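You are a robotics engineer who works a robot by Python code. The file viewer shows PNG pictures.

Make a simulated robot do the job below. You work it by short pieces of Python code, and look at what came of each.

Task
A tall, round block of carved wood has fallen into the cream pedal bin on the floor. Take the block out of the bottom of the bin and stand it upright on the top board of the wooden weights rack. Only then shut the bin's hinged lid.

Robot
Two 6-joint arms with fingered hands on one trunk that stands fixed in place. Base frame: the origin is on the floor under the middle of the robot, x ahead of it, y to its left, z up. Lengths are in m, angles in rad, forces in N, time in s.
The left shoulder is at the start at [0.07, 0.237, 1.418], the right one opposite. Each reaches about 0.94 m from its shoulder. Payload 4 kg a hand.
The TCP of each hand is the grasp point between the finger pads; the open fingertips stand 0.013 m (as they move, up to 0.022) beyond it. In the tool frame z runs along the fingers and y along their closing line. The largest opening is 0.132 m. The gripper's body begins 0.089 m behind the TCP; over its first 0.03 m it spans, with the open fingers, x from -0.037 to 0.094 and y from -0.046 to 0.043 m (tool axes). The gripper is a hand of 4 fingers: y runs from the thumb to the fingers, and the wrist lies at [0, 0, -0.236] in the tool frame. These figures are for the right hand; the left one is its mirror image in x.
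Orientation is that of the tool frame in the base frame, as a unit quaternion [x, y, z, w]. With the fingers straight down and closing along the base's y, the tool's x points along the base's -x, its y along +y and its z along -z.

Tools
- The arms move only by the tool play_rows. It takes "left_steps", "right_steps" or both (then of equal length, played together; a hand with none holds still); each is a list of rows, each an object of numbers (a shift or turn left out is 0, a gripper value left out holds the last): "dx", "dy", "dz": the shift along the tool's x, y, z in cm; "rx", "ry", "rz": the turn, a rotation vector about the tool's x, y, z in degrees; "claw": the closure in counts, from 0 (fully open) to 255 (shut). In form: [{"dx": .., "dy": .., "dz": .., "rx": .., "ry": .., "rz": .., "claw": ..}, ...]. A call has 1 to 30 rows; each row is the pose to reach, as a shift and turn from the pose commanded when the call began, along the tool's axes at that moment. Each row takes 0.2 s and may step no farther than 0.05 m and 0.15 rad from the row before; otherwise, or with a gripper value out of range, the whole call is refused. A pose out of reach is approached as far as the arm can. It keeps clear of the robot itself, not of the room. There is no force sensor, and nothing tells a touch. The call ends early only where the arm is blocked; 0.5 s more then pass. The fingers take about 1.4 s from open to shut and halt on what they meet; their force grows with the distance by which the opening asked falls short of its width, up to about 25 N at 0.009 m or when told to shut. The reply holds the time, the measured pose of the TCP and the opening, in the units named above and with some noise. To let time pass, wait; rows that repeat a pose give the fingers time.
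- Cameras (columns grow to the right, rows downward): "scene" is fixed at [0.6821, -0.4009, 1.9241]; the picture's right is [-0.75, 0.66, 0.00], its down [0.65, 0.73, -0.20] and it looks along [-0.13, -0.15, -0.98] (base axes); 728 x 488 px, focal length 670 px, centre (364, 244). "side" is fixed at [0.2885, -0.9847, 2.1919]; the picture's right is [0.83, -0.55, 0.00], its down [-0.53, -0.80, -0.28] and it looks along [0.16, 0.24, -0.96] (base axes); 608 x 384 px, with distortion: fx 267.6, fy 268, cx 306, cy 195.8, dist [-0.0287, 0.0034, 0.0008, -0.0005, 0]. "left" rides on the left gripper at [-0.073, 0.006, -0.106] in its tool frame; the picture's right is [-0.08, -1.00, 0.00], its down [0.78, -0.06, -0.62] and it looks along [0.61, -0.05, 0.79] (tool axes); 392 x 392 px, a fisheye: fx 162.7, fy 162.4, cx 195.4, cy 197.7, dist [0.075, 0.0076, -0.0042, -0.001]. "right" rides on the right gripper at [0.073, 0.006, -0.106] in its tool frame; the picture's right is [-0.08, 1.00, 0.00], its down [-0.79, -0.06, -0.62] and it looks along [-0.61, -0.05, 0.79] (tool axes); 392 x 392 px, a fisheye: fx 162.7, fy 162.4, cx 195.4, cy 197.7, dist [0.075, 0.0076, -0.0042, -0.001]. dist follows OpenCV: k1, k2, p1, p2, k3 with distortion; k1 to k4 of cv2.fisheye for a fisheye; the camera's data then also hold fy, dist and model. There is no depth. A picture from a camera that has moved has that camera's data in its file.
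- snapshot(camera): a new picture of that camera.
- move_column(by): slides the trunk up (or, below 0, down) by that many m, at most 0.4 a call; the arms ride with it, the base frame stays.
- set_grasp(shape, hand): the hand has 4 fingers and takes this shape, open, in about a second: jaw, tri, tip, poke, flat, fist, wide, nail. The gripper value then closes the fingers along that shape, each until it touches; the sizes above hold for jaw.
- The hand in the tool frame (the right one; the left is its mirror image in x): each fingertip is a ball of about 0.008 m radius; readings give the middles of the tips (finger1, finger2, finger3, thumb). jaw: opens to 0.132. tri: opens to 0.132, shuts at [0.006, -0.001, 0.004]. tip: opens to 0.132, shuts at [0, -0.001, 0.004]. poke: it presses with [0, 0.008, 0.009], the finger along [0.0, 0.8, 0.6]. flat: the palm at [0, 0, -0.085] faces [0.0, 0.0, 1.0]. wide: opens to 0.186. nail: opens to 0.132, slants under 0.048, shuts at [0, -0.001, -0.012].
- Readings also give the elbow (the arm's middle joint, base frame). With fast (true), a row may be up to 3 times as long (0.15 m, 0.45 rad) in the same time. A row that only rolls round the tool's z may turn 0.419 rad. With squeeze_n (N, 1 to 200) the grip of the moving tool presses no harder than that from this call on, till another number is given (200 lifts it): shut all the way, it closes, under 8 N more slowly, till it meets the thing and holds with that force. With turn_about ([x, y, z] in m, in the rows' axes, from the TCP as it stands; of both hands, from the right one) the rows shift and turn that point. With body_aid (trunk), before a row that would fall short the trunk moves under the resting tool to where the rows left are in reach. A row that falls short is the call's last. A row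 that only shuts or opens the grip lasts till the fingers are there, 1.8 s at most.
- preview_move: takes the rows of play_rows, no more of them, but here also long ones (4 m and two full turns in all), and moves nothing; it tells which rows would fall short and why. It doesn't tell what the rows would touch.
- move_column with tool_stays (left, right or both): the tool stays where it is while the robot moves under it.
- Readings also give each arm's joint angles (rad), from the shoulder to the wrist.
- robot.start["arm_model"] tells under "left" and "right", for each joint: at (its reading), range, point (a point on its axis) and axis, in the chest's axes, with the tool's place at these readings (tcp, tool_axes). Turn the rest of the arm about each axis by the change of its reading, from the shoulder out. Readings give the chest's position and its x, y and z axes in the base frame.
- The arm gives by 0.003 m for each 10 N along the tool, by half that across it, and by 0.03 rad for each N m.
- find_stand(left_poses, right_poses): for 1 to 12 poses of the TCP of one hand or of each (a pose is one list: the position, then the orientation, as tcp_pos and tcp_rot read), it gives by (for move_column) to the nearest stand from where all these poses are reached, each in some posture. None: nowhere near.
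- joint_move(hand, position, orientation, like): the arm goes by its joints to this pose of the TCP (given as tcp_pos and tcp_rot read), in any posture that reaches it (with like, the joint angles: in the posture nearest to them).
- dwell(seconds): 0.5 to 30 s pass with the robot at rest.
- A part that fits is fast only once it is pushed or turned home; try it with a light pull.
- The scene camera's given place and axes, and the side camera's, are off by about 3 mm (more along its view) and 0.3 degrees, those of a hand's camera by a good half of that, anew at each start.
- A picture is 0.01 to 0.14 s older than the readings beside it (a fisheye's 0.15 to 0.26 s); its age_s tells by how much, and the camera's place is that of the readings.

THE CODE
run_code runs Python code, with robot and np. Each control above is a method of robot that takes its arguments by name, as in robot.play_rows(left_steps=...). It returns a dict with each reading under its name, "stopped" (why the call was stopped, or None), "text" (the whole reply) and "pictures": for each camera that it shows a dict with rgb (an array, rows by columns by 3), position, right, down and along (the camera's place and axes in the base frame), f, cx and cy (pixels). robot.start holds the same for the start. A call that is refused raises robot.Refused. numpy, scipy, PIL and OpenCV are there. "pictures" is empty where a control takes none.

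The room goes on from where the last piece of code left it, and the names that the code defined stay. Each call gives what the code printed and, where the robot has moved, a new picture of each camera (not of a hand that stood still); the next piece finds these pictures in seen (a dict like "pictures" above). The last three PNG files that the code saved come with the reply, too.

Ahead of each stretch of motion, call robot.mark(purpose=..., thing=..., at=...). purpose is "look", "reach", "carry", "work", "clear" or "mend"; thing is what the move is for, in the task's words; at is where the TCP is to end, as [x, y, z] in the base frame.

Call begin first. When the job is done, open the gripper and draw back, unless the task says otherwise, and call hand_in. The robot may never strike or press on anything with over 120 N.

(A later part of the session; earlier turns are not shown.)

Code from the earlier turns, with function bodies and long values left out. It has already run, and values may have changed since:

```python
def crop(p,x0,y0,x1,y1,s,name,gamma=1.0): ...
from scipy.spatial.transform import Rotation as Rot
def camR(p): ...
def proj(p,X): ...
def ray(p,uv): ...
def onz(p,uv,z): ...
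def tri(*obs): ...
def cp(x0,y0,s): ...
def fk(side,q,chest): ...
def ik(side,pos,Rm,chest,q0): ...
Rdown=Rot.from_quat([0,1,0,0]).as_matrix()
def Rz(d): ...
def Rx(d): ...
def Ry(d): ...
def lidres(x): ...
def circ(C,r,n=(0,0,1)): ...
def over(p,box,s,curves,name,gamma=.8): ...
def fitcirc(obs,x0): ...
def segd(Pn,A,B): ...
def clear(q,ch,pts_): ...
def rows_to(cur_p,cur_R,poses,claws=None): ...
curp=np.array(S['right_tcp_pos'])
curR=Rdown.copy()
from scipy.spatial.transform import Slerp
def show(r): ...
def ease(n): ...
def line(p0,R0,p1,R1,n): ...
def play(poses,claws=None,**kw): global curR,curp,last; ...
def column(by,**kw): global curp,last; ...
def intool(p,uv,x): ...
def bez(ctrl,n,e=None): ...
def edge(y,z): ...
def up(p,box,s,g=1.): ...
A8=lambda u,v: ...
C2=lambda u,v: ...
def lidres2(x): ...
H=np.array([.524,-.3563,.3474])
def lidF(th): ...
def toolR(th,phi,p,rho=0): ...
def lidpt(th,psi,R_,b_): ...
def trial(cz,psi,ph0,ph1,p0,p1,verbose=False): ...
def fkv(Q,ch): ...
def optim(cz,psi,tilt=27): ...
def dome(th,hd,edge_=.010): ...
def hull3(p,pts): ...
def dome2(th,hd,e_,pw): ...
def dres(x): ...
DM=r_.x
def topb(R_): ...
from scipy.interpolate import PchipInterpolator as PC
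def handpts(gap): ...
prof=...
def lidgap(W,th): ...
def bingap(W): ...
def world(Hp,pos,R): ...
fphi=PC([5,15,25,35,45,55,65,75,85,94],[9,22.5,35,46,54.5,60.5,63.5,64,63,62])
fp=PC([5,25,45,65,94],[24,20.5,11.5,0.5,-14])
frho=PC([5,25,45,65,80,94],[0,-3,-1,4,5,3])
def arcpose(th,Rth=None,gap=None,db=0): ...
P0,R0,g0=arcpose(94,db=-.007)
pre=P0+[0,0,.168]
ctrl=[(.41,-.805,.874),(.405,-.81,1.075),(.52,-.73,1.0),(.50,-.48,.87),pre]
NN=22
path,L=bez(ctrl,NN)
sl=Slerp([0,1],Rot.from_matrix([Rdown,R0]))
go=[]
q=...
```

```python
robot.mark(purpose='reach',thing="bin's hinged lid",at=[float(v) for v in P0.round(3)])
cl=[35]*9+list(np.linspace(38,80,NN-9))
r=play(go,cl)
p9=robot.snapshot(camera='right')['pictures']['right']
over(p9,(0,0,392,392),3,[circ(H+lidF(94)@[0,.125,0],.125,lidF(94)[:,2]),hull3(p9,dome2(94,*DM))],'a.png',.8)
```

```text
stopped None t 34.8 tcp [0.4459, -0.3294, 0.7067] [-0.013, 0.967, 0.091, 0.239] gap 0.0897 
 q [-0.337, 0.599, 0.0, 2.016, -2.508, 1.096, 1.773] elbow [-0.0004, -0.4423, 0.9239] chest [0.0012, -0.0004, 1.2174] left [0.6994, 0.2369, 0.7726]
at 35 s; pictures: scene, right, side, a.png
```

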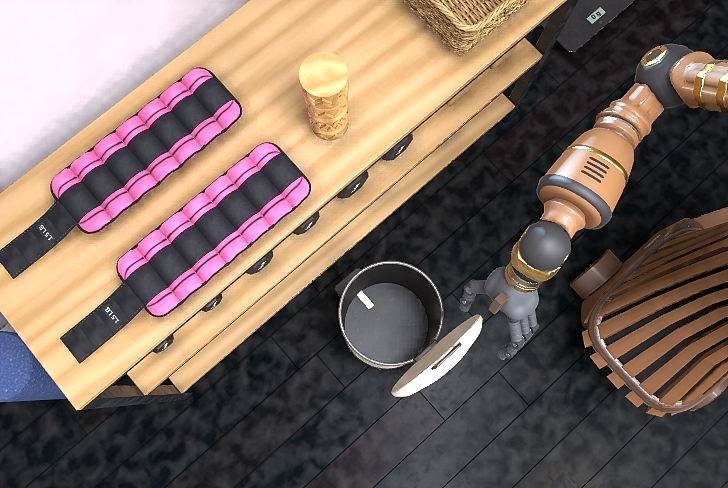

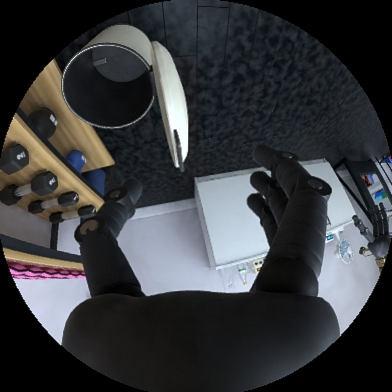

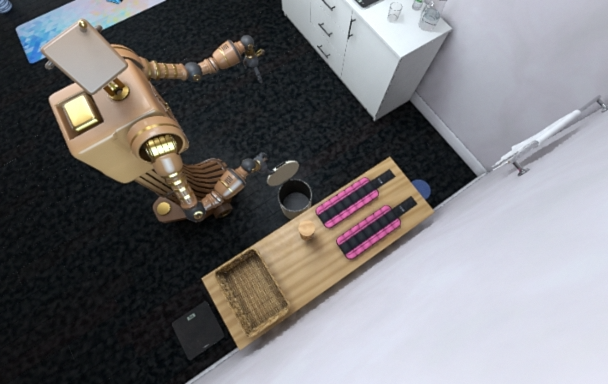

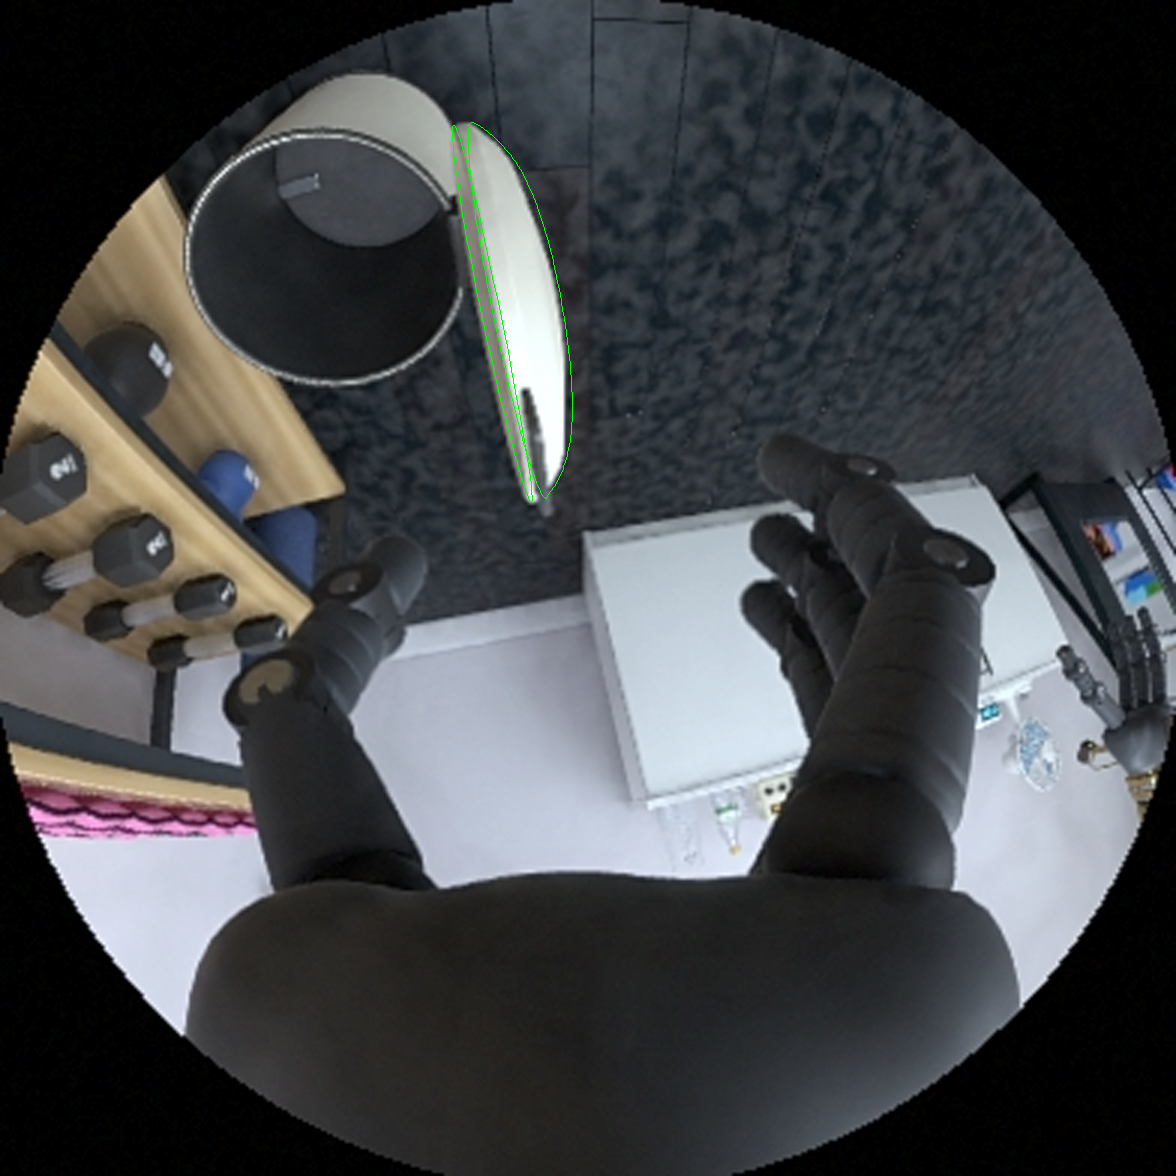

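```python
r=column(-0.165)
sn=[robot.snapshot(camera='right') for i in range(3)]
print([s_.get('right_tcp_pos') for s_ in sn],curp)
p10=sn[-1]['pictures']['right']
over(p10,(0,0,392,392),3,[circ(H+lidF(94)@[0,.125,0],.125,lidF(94)[:,2]),hull3(p10,dome2(94,*DM))],'a.png',.8)
```

```text
stopped None t 37.3 tcp [0.446, -0.3305, 0.5432] [-0.013, 0.967, 0.09, 0.238] gap 0.0899 
 q [-0.337, 0.599, 0.0, 2.012, -2.506, 1.096, 1.772] elbow [0.0044, -0.4394, 0.7665] chest [-0.0, 0.0009, 1.0535] left [0.6995, 0.239, 0.6086]
[None, None, None] [ 0.4478 -0.3282  0.5469]
at 37 s; pictures: scene, right, left, side, a.png
```

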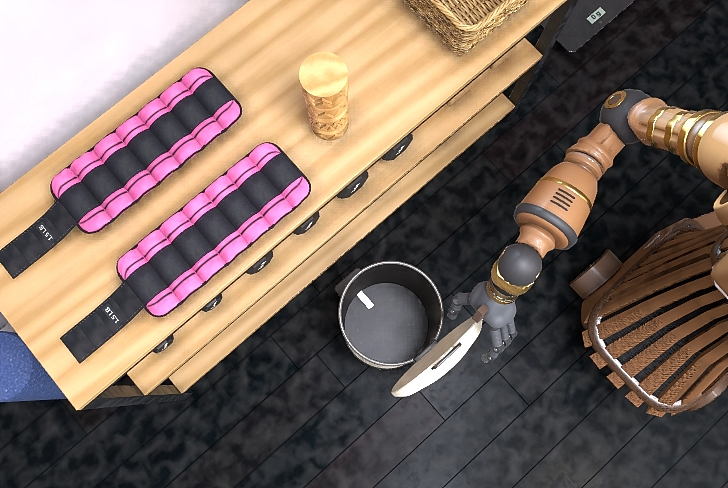

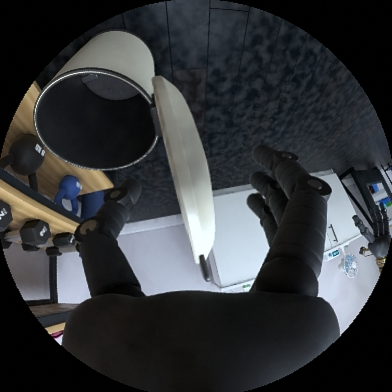

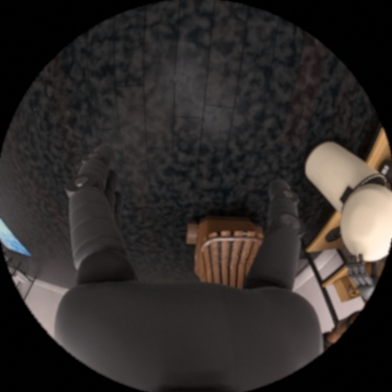

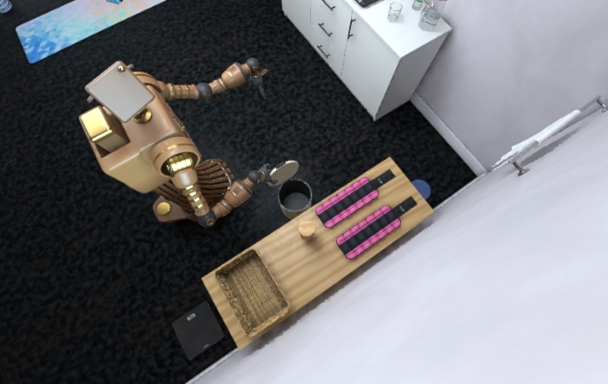

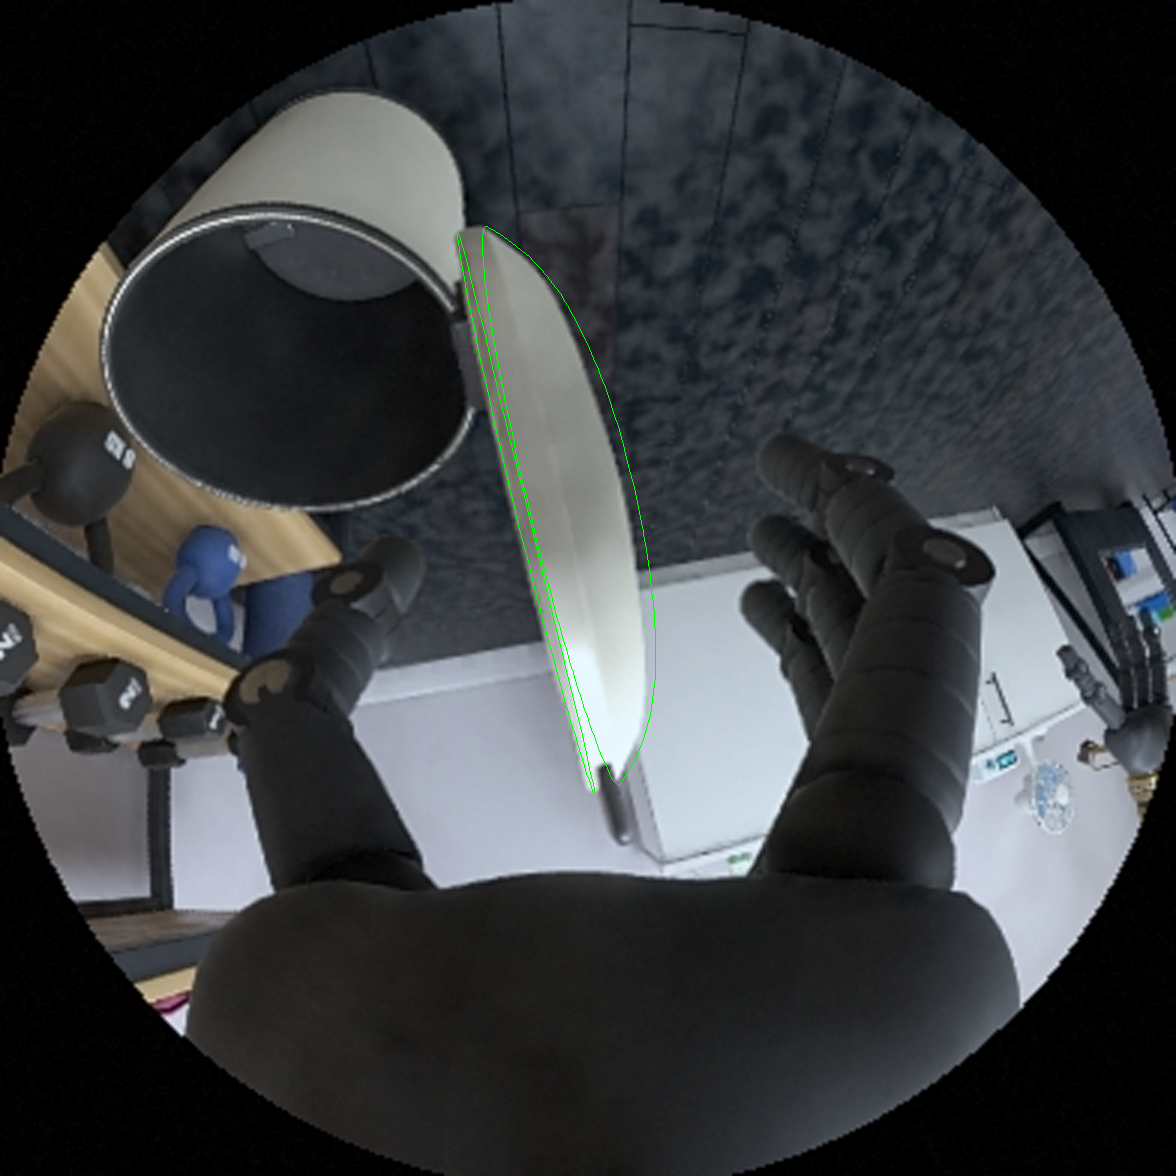

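```python
print(Rot.from_matrix(curR).as_quat())
curp=np.array([.446,-.330,.543])
def gp_(th): return .043+.005*(94-th)/89
def claw(gap): return 255*(1-gap/.1318)
ths=[94,93,91,88,84,79.5,75,70,65,60,55,50,46,43]
dbs=[-.007,-.006,-.005,-.004,-.003,-.002,-.001]+[0]*7
arc=[arcpose(t_,gap=gp_(t_),db=d_)[:2] for t_,d_ in zip(ths,dbs)]
cl=[claw(.07),claw(.052)]+[claw(gp_(t_)) for t_ in ths[2:]]
rest=[arcpose(t_,gap=gp_(t_))[:2] for t_ in (39,34,29,24,19,15,11,8,6)]
print(robot.preview_move(right_steps=rows_to(curp,curR,arc+rest))['text'])
robot.mark(purpose='work',thing="bin's hinged lid",at=[float(v) for v in rest[-1][0].round(3)])
r=play(arc,cl)
p11=robot.snapshot(camera='right')['pictures']['right']
over(p11,(0,0,392,392),3,[circ(H+lidF(43)@[0,.125,0],.125,lidF(43)[:,2]),circ((.524,-.4812,.345),.1215)],'a.png',.7)
```

```text
[-0.0125  0.9673  0.0908  0.2366]
every row is in reach
right fingertips at the last pose, as now bent (base frame): [[0.472, -0.513, 0.434], [0.476, -0.535, 0.436], [0.48, -0.558, 0.439], [0.432, -0.554, 0.34]]
stopped None t 40.5 tcp [0.4484, -0.4787, 0.4925] [0.148, 0.907, 0.277, 0.279] gap 0.046 
 q [-0.361, 0.871, 0.0, 1.403, -1.295, 0.682, 1.136] elbow [0.0186, -0.5076, 0.8285] chest [0.0002, 0.0007, 1.0534] left [0.6996, 0.2385, 0.6081]
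at 40 s; pictures: scene, right, side, a.png
```

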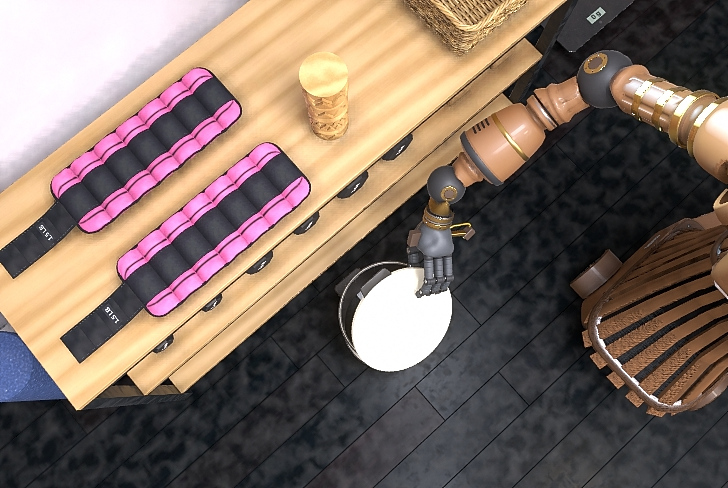

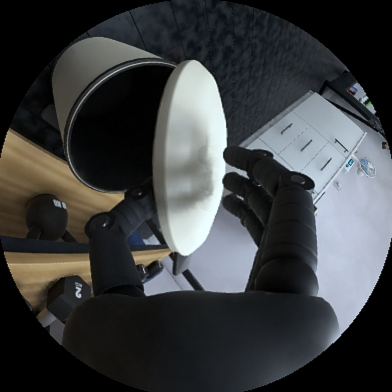

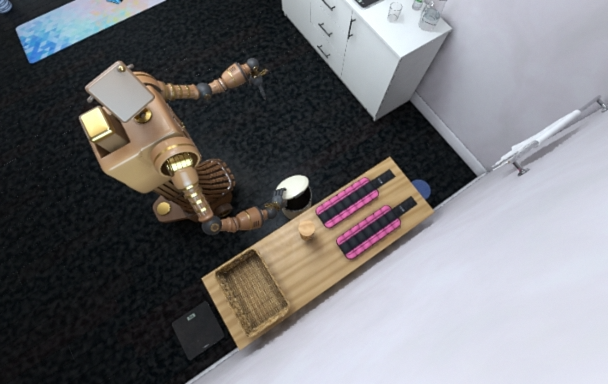

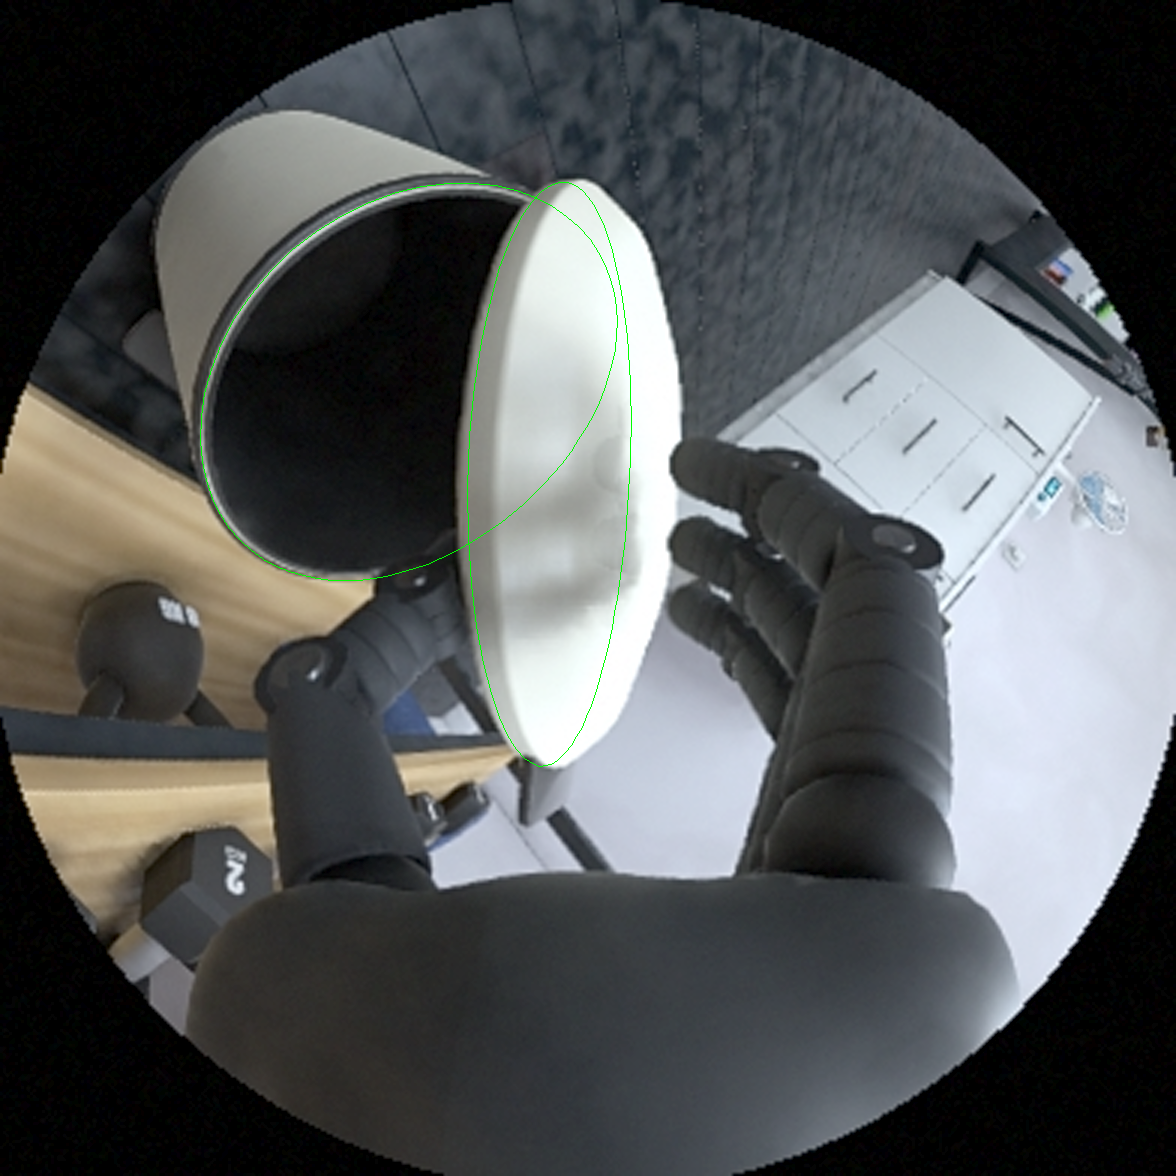

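```python
print(curp,last['right_tcp_pos'],last['right_fingertips'])
rest=[arcpose(t_,gap=gp_(t_))[:2] for t_ in (39.5,35,30,25,20,15.5,11.5)]
rest+=[arcpose(8.5,Rth=.110,gap=.048)[:2],arcpose(6.6,Rth=.114,gap=.048)[:2]]
Rend=arcpose(6)[1]; s50=np.radians(50)
def thumbat(R_,z): return np.array([.524-R_*np.sin(s50),-.4812-R_*np.cos(s50),z])-Rend@np.array([0,-.033,.0045])
rest+=[(thumbat(R_,z),Rend) for R_,z in((.119,.3595),(.124,.358),(.128,.3565),(.131,.3545),(.134,.352),(.138,.350),(.144,.350))]
T0,F0=handpts(.048); q=last['right_joint angles']
for pos,R in rest:
    T=world(T0,pos,R); Fi=world(F0,pos,R)
    lo=next((t_ for t_ in np.arange(45,-.1,-.25) if lidgap(T,t_)<0 ),0)
    q,er=ik('right',pos,R,np.array([0,0,1.0535]),q); J=fk('right',q,np.array([0,0,1.0535]))[2]
    print(pos.round(4),'thumb',T[0,:3].round(4),'bin',round(bingap(T),4),'lid at',lo,'fing',round(lidgap(Fi,lo),3),q.round(2),round(er,4),J[5].round(3))
```

```text
[ 0.4468 -0.4778  0.493 ] [0.4484, -0.4787, 0.4925] [[0.0233, 0.0295, 0.0057], [-0.0004, 0.0304, 0.0049], [-0.0231, 0.0311, 0.0061], [-0.0002, -0.034, 0.0044]]
[ 0.4469 -0.486   0.4849] thumb [ 0.4453 -0.5098  0.4617] bin 0.1125 lid at 39.0 fing 0.014 [-0.35  0.85  0.    1.35 -1.21  0.67  1.06] 0.0 [ 0.3   -0.585  0.642]
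[ 0.4473 -0.4959  0.474 ] thumb [ 0.4447 -0.5186  0.4497] bin 0.0994 lid at 34.5 fing 0.013 [-0.33  0.81  0.    1.27 -1.11  0.66  0.98] 0.0 [ 0.29  -0.591  0.623]
[ 0.4479 -0.5062  0.4611] thumb [ 0.4441 -0.5272  0.4355] bin 0.0839 lid at 29.5 fing 0.011 [-0.31  0.77  0.    1.19 -0.99  0.65  0.9 ] 0.0 [ 0.279 -0.595  0.6  ]
[ 0.4485 -0.5158  0.4476] thumb [ 0.4435 -0.5346  0.4206] bin 0.0676 lid at 24.5 fing 0.01 [-0.28  0.73  0.    1.1  -0.86  0.65  0.82] 0.0 [ 0.267 -0.596  0.576]
[ 0.4492 -0.5247  0.4336] thumb [ 0.4429 -0.5407  0.4051] bin 0.0508 lid at 19.5 fing 0.009 [-0.24  0.68  0.    1.   -0.74  0.66  0.76] 0.0 [ 0.257 -0.595  0.552]
[ 0.4498 -0.532   0.4204] thumb [ 0.4424 -0.545   0.3906] bin 0.0352 lid at 15.25 fing 0.008 [-0.2   0.64  0.    0.91 -0.63  0.67  0.73] 0.0 [ 0.249 -0.59   0.531]
[ 0.4502 -0.538   0.4082] thumb [ 0.442  -0.5479  0.3775] bin 0.0214 lid at 11.25 fing 0.008 [-0.17  0.6   0.    0.83 -0.55  0.68  0.71] 0.0 [ 0.244 -0.585  0.513]
[ 0.4485 -0.5437  0.3992] thumb [ 0.4397 -0.5511  0.3679] bin 0.0117 lid at 8.25 fing 0.008 [-0.14  0.58  0.    0.76 -0.48  0.69  0.71] 0.0 [ 0.238 -0.581  0.501]
[ 0.4457 -0.5485  0.3933] thumb [ 0.4367 -0.5542  0.3617] bin 0.006 lid at 6.25 fing 0.009 [-0.13  0.57  0.    0.72 -0.44  0.7   0.71] 0.0 [ 0.234 -0.579  0.493]
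[ 0.4419 -0.5525  0.3911] thumb [ 0.4328 -0.5577  0.3595] bin 0.0044 lid at 5.5 fing 0.01 [-0.12  0.57  0.    0.7  -0.42  0.72  0.71] 0.0 [ 0.229 -0.581  0.491]
[ 0.4381 -0.5557  0.3896] thumb [ 0.429  -0.5609  0.358 ] bin 0.0036 lid at 5.0 fing 0.01 [-0.11  0.57  0.    0.67 -0.42  0.73  0.7 ] 0.0 [ 0.226 -0.585  0.489]
[ 0.4351 -0.5583  0.3881] thumb [ 0.4259 -0.5635  0.3565] bin 0.0028 lid at 4.5 fing 0.011 [-0.11  0.57  0.    0.65 -0.42  0.75  0.7 ] 0.0 [ 0.223 -0.587  0.488]
[ 0.4328 -0.5602  0.3861] thumb [ 0.4236 -0.5654  0.3545] bin 0.0021 lid at 3.25 fing 0.013 [-0.1   0.57  0.    0.62 -0.42  0.77  0.69] 0.0 [ 0.22  -0.589  0.486]
[ 0.4305 -0.5622  0.3836] thumb [ 0.4214 -0.5673  0.352 ] bin 0.0024 lid at 0 fing 0.021 [-0.08  0.57  0.    0.59 -0.42  0.79  0.68] 0.0 [ 0.218 -0.591  0.483]
[ 0.4274 -0.5647  0.3816] thumb [ 0.4183 -0.5699  0.35  ] bin 0.0051 lid at 0 fing 0.02 [-0.07  0.57  0.    0.56 -0.42  0.81  0.67] 0.0 [ 0.215 -0.594  0.481]
[ 0.4228 -0.5686  0.3816] thumb [ 0.4137 -0.5738  0.35  ] bin 0.0109 lid at 0 fing 0.022 [-0.07  0.57  0.    0.54 -0.41  0.83  0.67] 0.0 [ 0.21  -0.597  0.481]
at 40 s; pictures: none, as the robot has not moved
```

```python
rest2=[(p_+[0,0,.001 if i>=7 else 0],R) for i,(p_,R) in enumerate(rest)]
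cl=[claw(gp_(t_)) for t_ in (39.5,35,30,25,20,15.5,11.5)]+[claw(.0476)]*(len(rest2)-7)
r=play(rest2,cl)
p12=robot.snapshot(camera='right')['pictures']['right']; s12=robot.snapshot(camera='scene')['pictures']['scene']
cv=[circ(H+lidF(0)@[0,.125,0],.125)]
crop(p12,0,0,392,392,3,'a.png',.7)
over(s12,(320,220,480,390),6,cv,'b.png',1.)
```

```text
stopped None t 44.0 tcp [0.4238, -0.5665, 0.3843] [0.516, 0.666, 0.385, 0.377] gap 0.0476 
 q [-0.091, 0.572, 0.0, 0.576, -0.403, 0.81, 0.672] elbow [0.0741, -0.4312, 0.7519] chest [0.0003, 0.0008, 1.0534] left [0.6992, 0.2377, 0.6079]
at 44 s; pictures: scene, right, side, a.png, b.png
```

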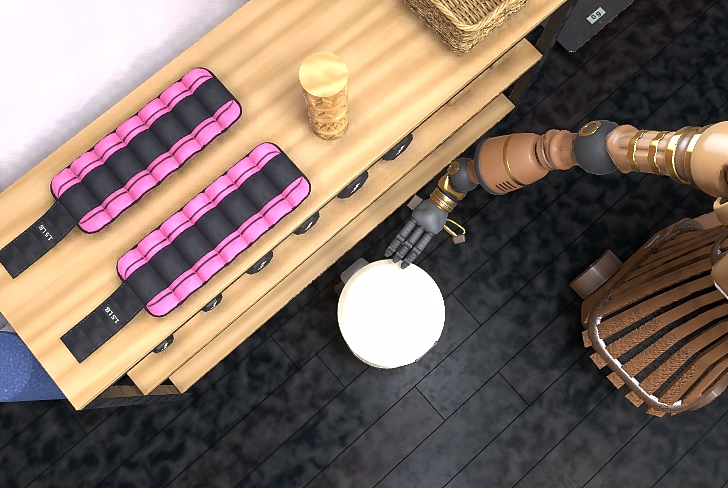

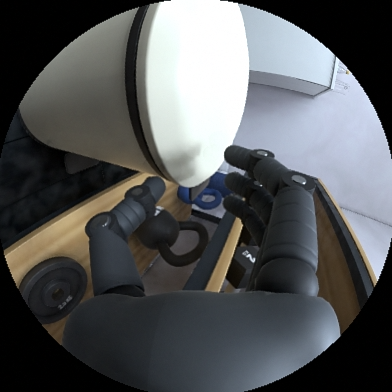

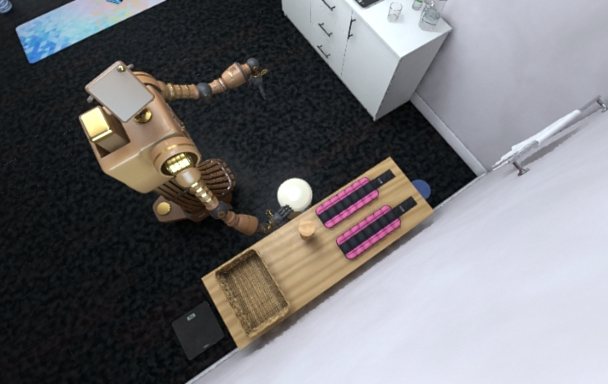

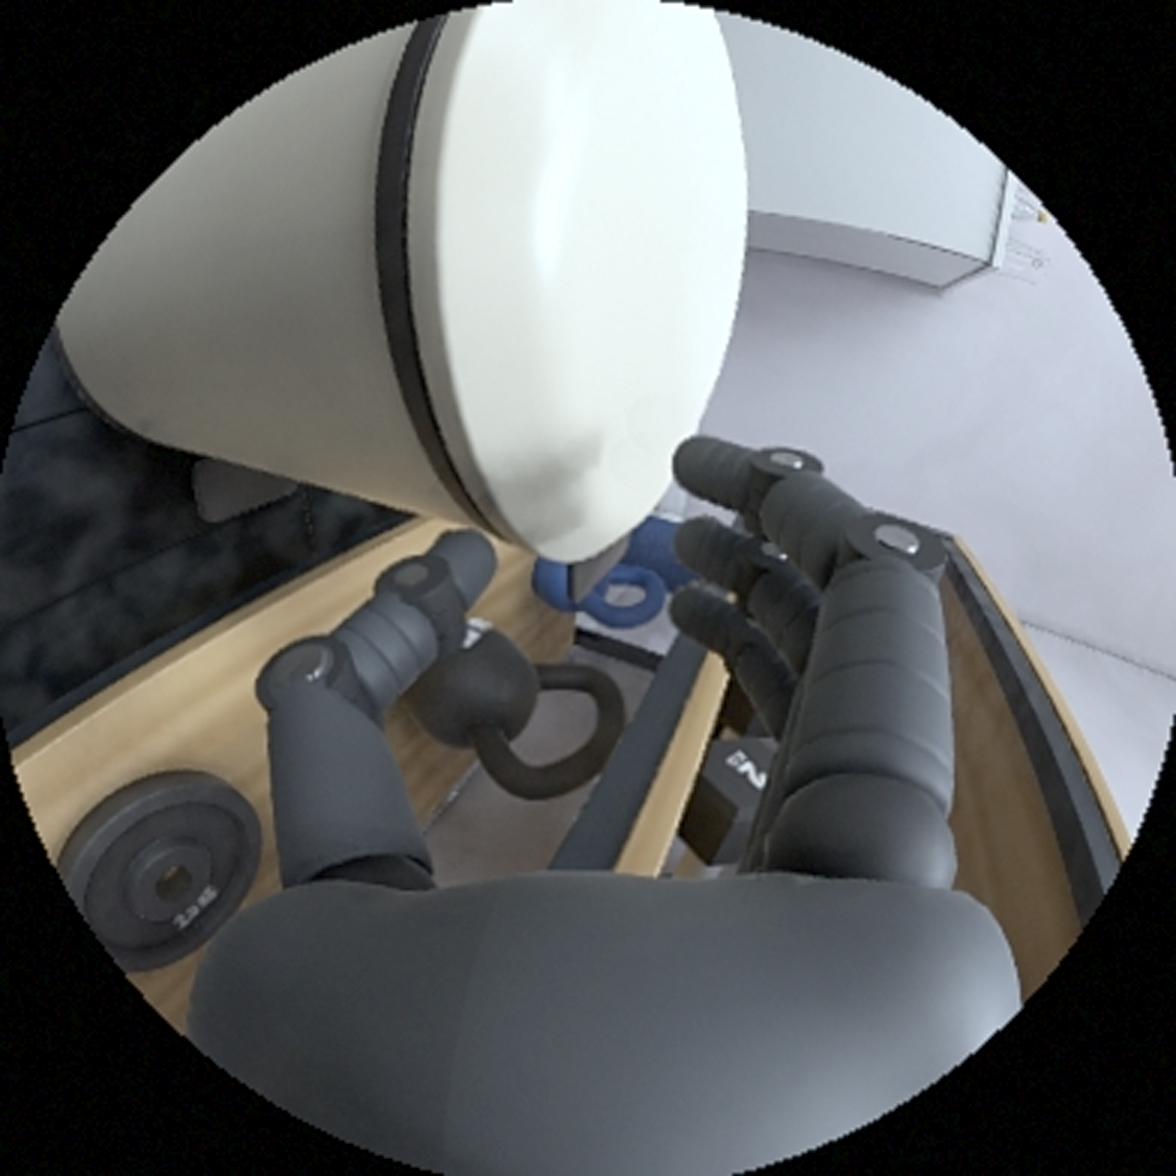

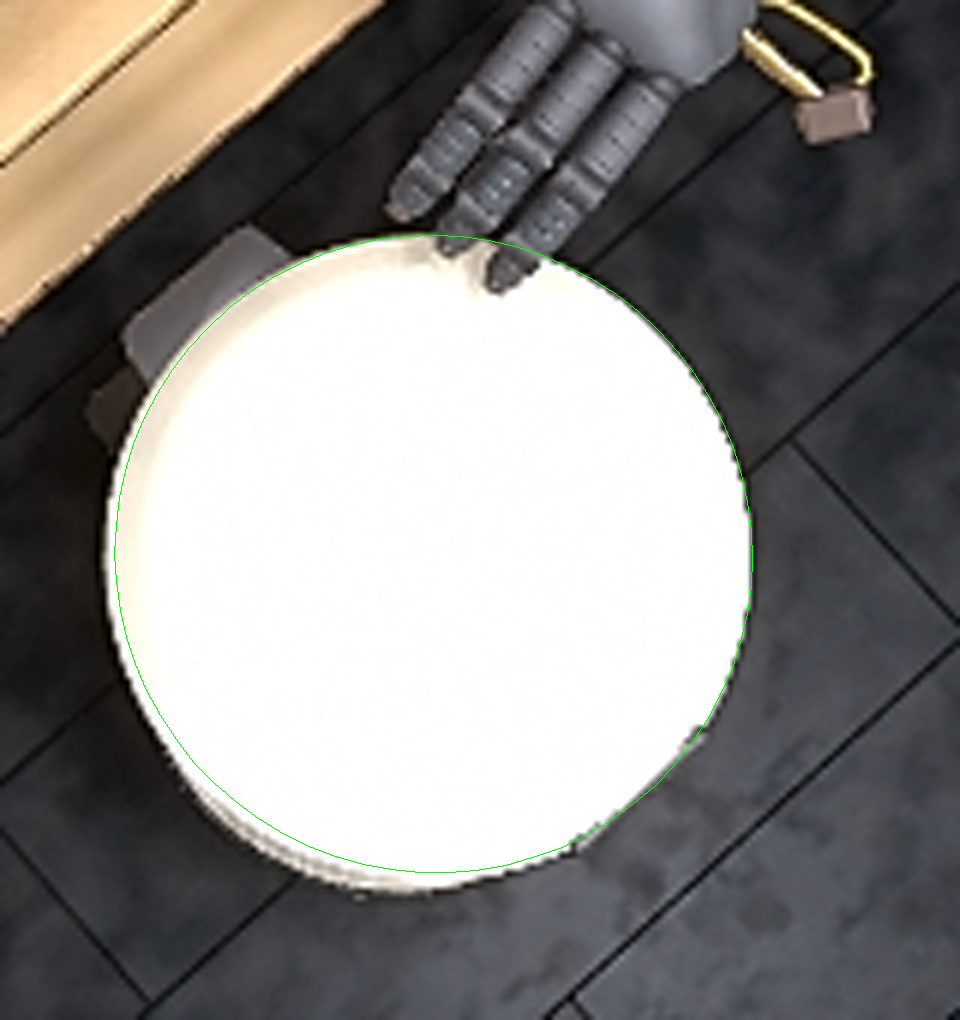

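```python
endp=np.array([.385,-.52,.53])
path,L=bez([curp,curp+[-.035,0,.03],endp],6)
Rr=Ry(12)@curR; sl=Slerp([0,1],Rot.from_matrix([curR,Rr]))
out=[(p_,sl(min(s,1)).as_matrix()) for p_,s in zip(path,ease(6))]
q=last['right_joint angles']
for p_,R in out:
    q,er=ik('right',p_,R,np.array([0,0,1.0535]),q); J=fk('right',q,np.array([0,0,1.0535]))[2]; print(p_,q.round(2),round(er,4),J[3],J[5])
print(robot.preview_move(right_steps=rows_to(curp,curR,out))['text'])
```

```text
[ 0.4104 -0.5667  0.3977] [-0.22  0.61  0.    0.78 -0.37  0.7   0.73] 0.0 [ 0.0349 -0.4434  0.7614] [ 0.2004 -0.5956  0.5025]
[ 0.3991 -0.56    0.4232] [-0.39  0.68  0.    1.04 -0.32  0.54  0.79] 0.0 [-0.0064 -0.4628  0.7845] [ 0.1932 -0.5888  0.5357]
[ 0.3917 -0.5497  0.454 ] [-0.54  0.77  0.    1.27 -0.24  0.39  0.83] 0.0 [-0.0343 -0.4871  0.8174] [ 0.1907 -0.5785  0.5752]
[ 0.3875 -0.5381  0.485 ] [-0.67  0.89  0.    1.46 -0.06  0.25  0.77] 0.0 [-0.0459 -0.5142  0.8561] [ 0.192  -0.5669  0.6147]
[ 0.3857 -0.5275  0.5118] [-0.78  1.01  0.    1.61  0.41  0.16  0.41] 0.0 [-0.0419 -0.5401  0.896 ] [ 0.195  -0.5563  0.6485]
[ 0.385 -0.52   0.53 ] [-0.86  1.12  0.    1.7   1.05  0.16 -0.13] 0.0 [-0.0286 -0.5594  0.9288] [ 0.1978 -0.5488  0.6715]
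every row is in reach
right fingertips at the last pose, as now bent (base frame): [[0.402, -0.491, 0.55], [0.408, -0.513, 0.553], [0.412, -0.536, 0.553], [0.369, -0.525, 0.501]]
at 44 s; pictures: scene, side
```

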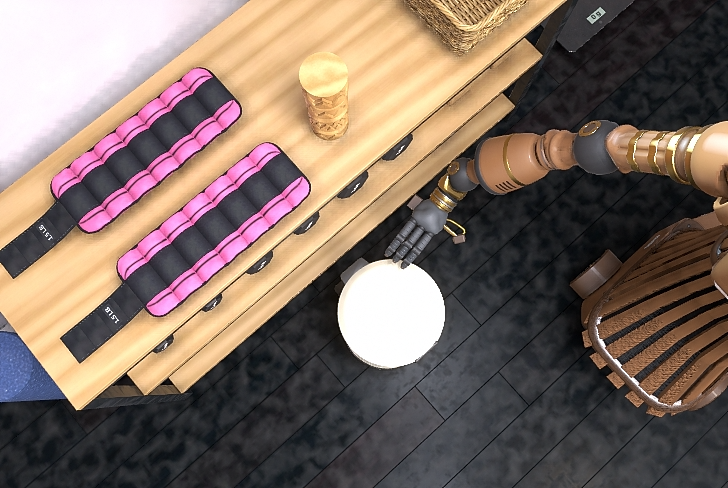

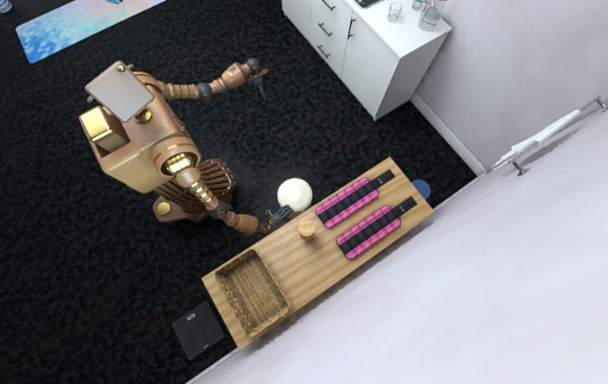

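```python
endp=np.array([.40,-.51,.54])
path,L=bez([curp,curp+[-.04,0,.035],endp],6)
out=[(p_,curR) for p_ in path]
q=last['right_joint angles']; ok=True
for p_,R in out:
    q,er=ik('right',p_,R,np.array([0,0,1.0535]),q); J=fk('right',q,np.array([0,0,1.0535]))[2]; print(p_,q.round(2),round(er,4),J[3],J[5])
    ok&= er<1e-3 and q[5]>.25 and q[1]<1.35
if ok:
    robot.mark(purpose='clear',thing="bin's hinged lid",at=[float(v) for v in endp])
    r=play(out,[150,120,85,50,20,0])
    pe=robot.snapshot(camera='right')['pictures']['right']; se=robot.snapshot(camera='scene')['pictures']['scene']
    crop(pe,0,0,392,392,3,'a.png',.8)
    over(se,(270,30,480,390),3,[circ((.409,-.806,.72),.035),circ((.409,-.806,.922),.039)],'b.png',1.2)
```

```text
[ 0.4097 -0.5665  0.399 ] [-0.22  0.61  0.    0.76 -0.34  0.73  0.7 ] 0.0 [ 0.0371 -0.4414  0.7598] [ 0.1972 -0.5953  0.4984]
[ 0.3994 -0.5585  0.4268] [-0.37  0.66  0.    1.   -0.24  0.61  0.69] 0.0 [-0.0045 -0.4575  0.7796] [ 0.1869 -0.5873  0.5263]
[ 0.3952 -0.5459  0.46  ] [-0.51  0.73  0.    1.22 -0.09  0.49  0.63] 0.0 [-0.034  -0.4767  0.8067] [ 0.1827 -0.5747  0.5595]
[ 0.3953 -0.5318  0.493 ] [-0.63  0.81  0.    1.4   0.14  0.39  0.49] 0.0 [-0.05   -0.4969  0.8361] [ 0.1828 -0.5606  0.5924]
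[ 0.3976 -0.519   0.521 ] [-0.72  0.89  0.    1.54  0.43  0.33  0.27] 0.0 [-0.0546 -0.5157  0.8637] [ 0.1851 -0.5478  0.6205]
[ 0.4  -0.51  0.54] [-0.77  0.96  0.    1.63  0.7   0.31  0.05] 0.0 [-0.0528 -0.5293  0.884 ] [ 0.1875 -0.5388  0.6395]
stopped None t 45.7 tcp [0.3987, -0.5083, 0.5393] [0.517, 0.667, 0.383, 0.376] gap 0.1211 
 q [-0.778, 0.951, 0.0, 1.634, 0.707, 0.311, 0.042] elbow [-0.055, -0.5292, 0.8861] chest [0.0004, 0.0007, 1.0534] left [0.6998, 0.2367, 0.6089]
at 46 s; pictures: scene, right, side, a.png, b.png
```

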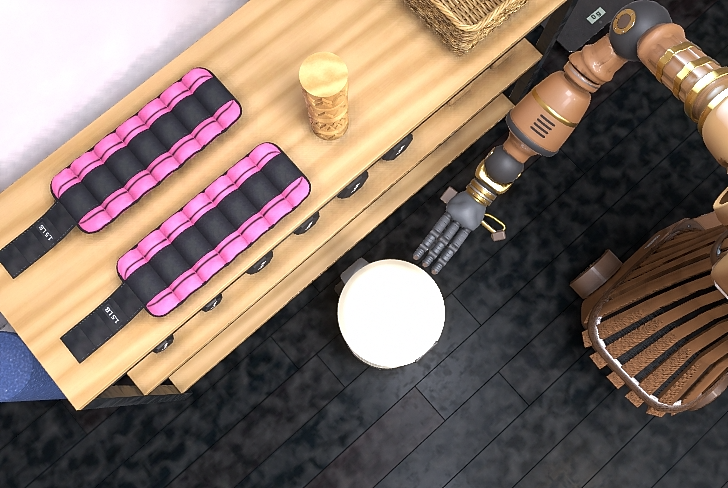

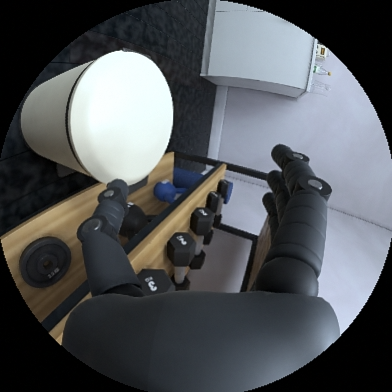

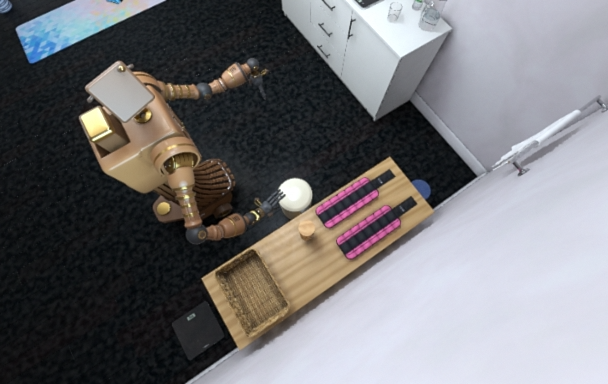

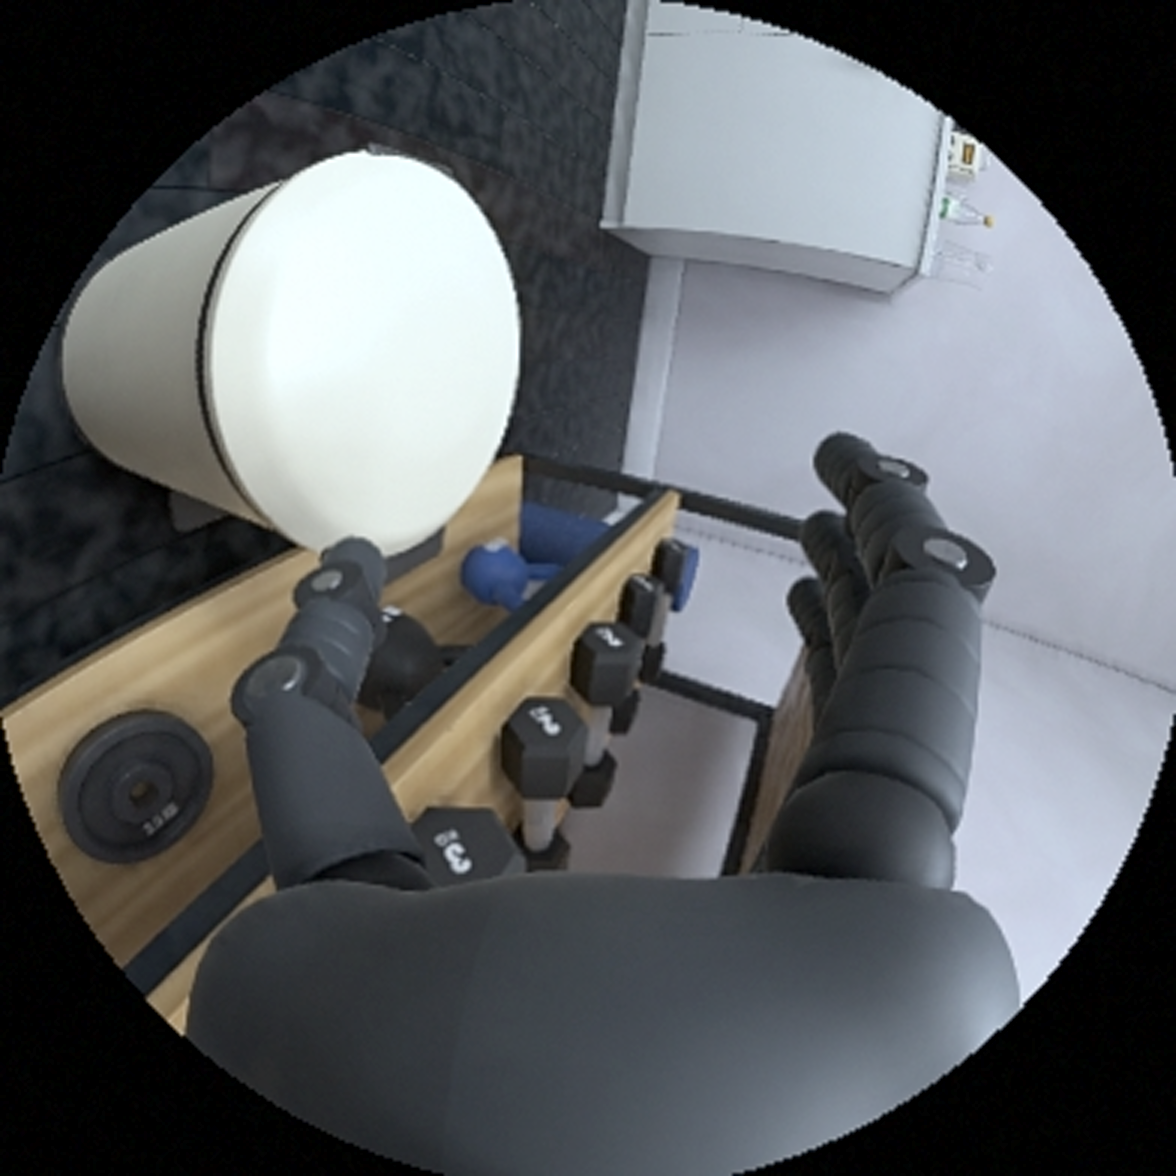

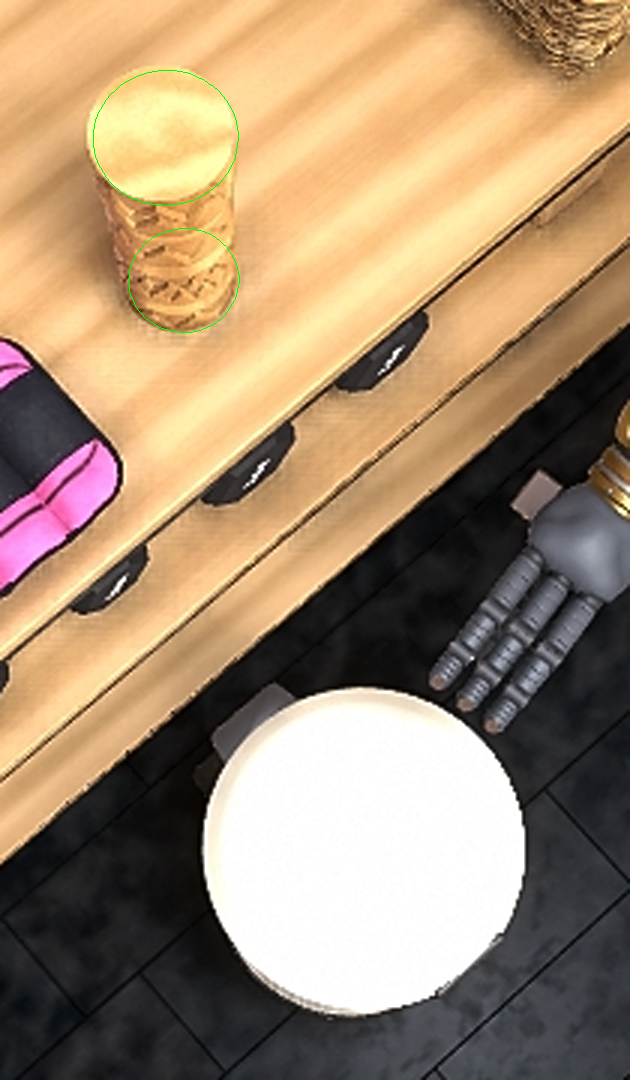

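Request:
hand_in()

```text
Handed in.
```

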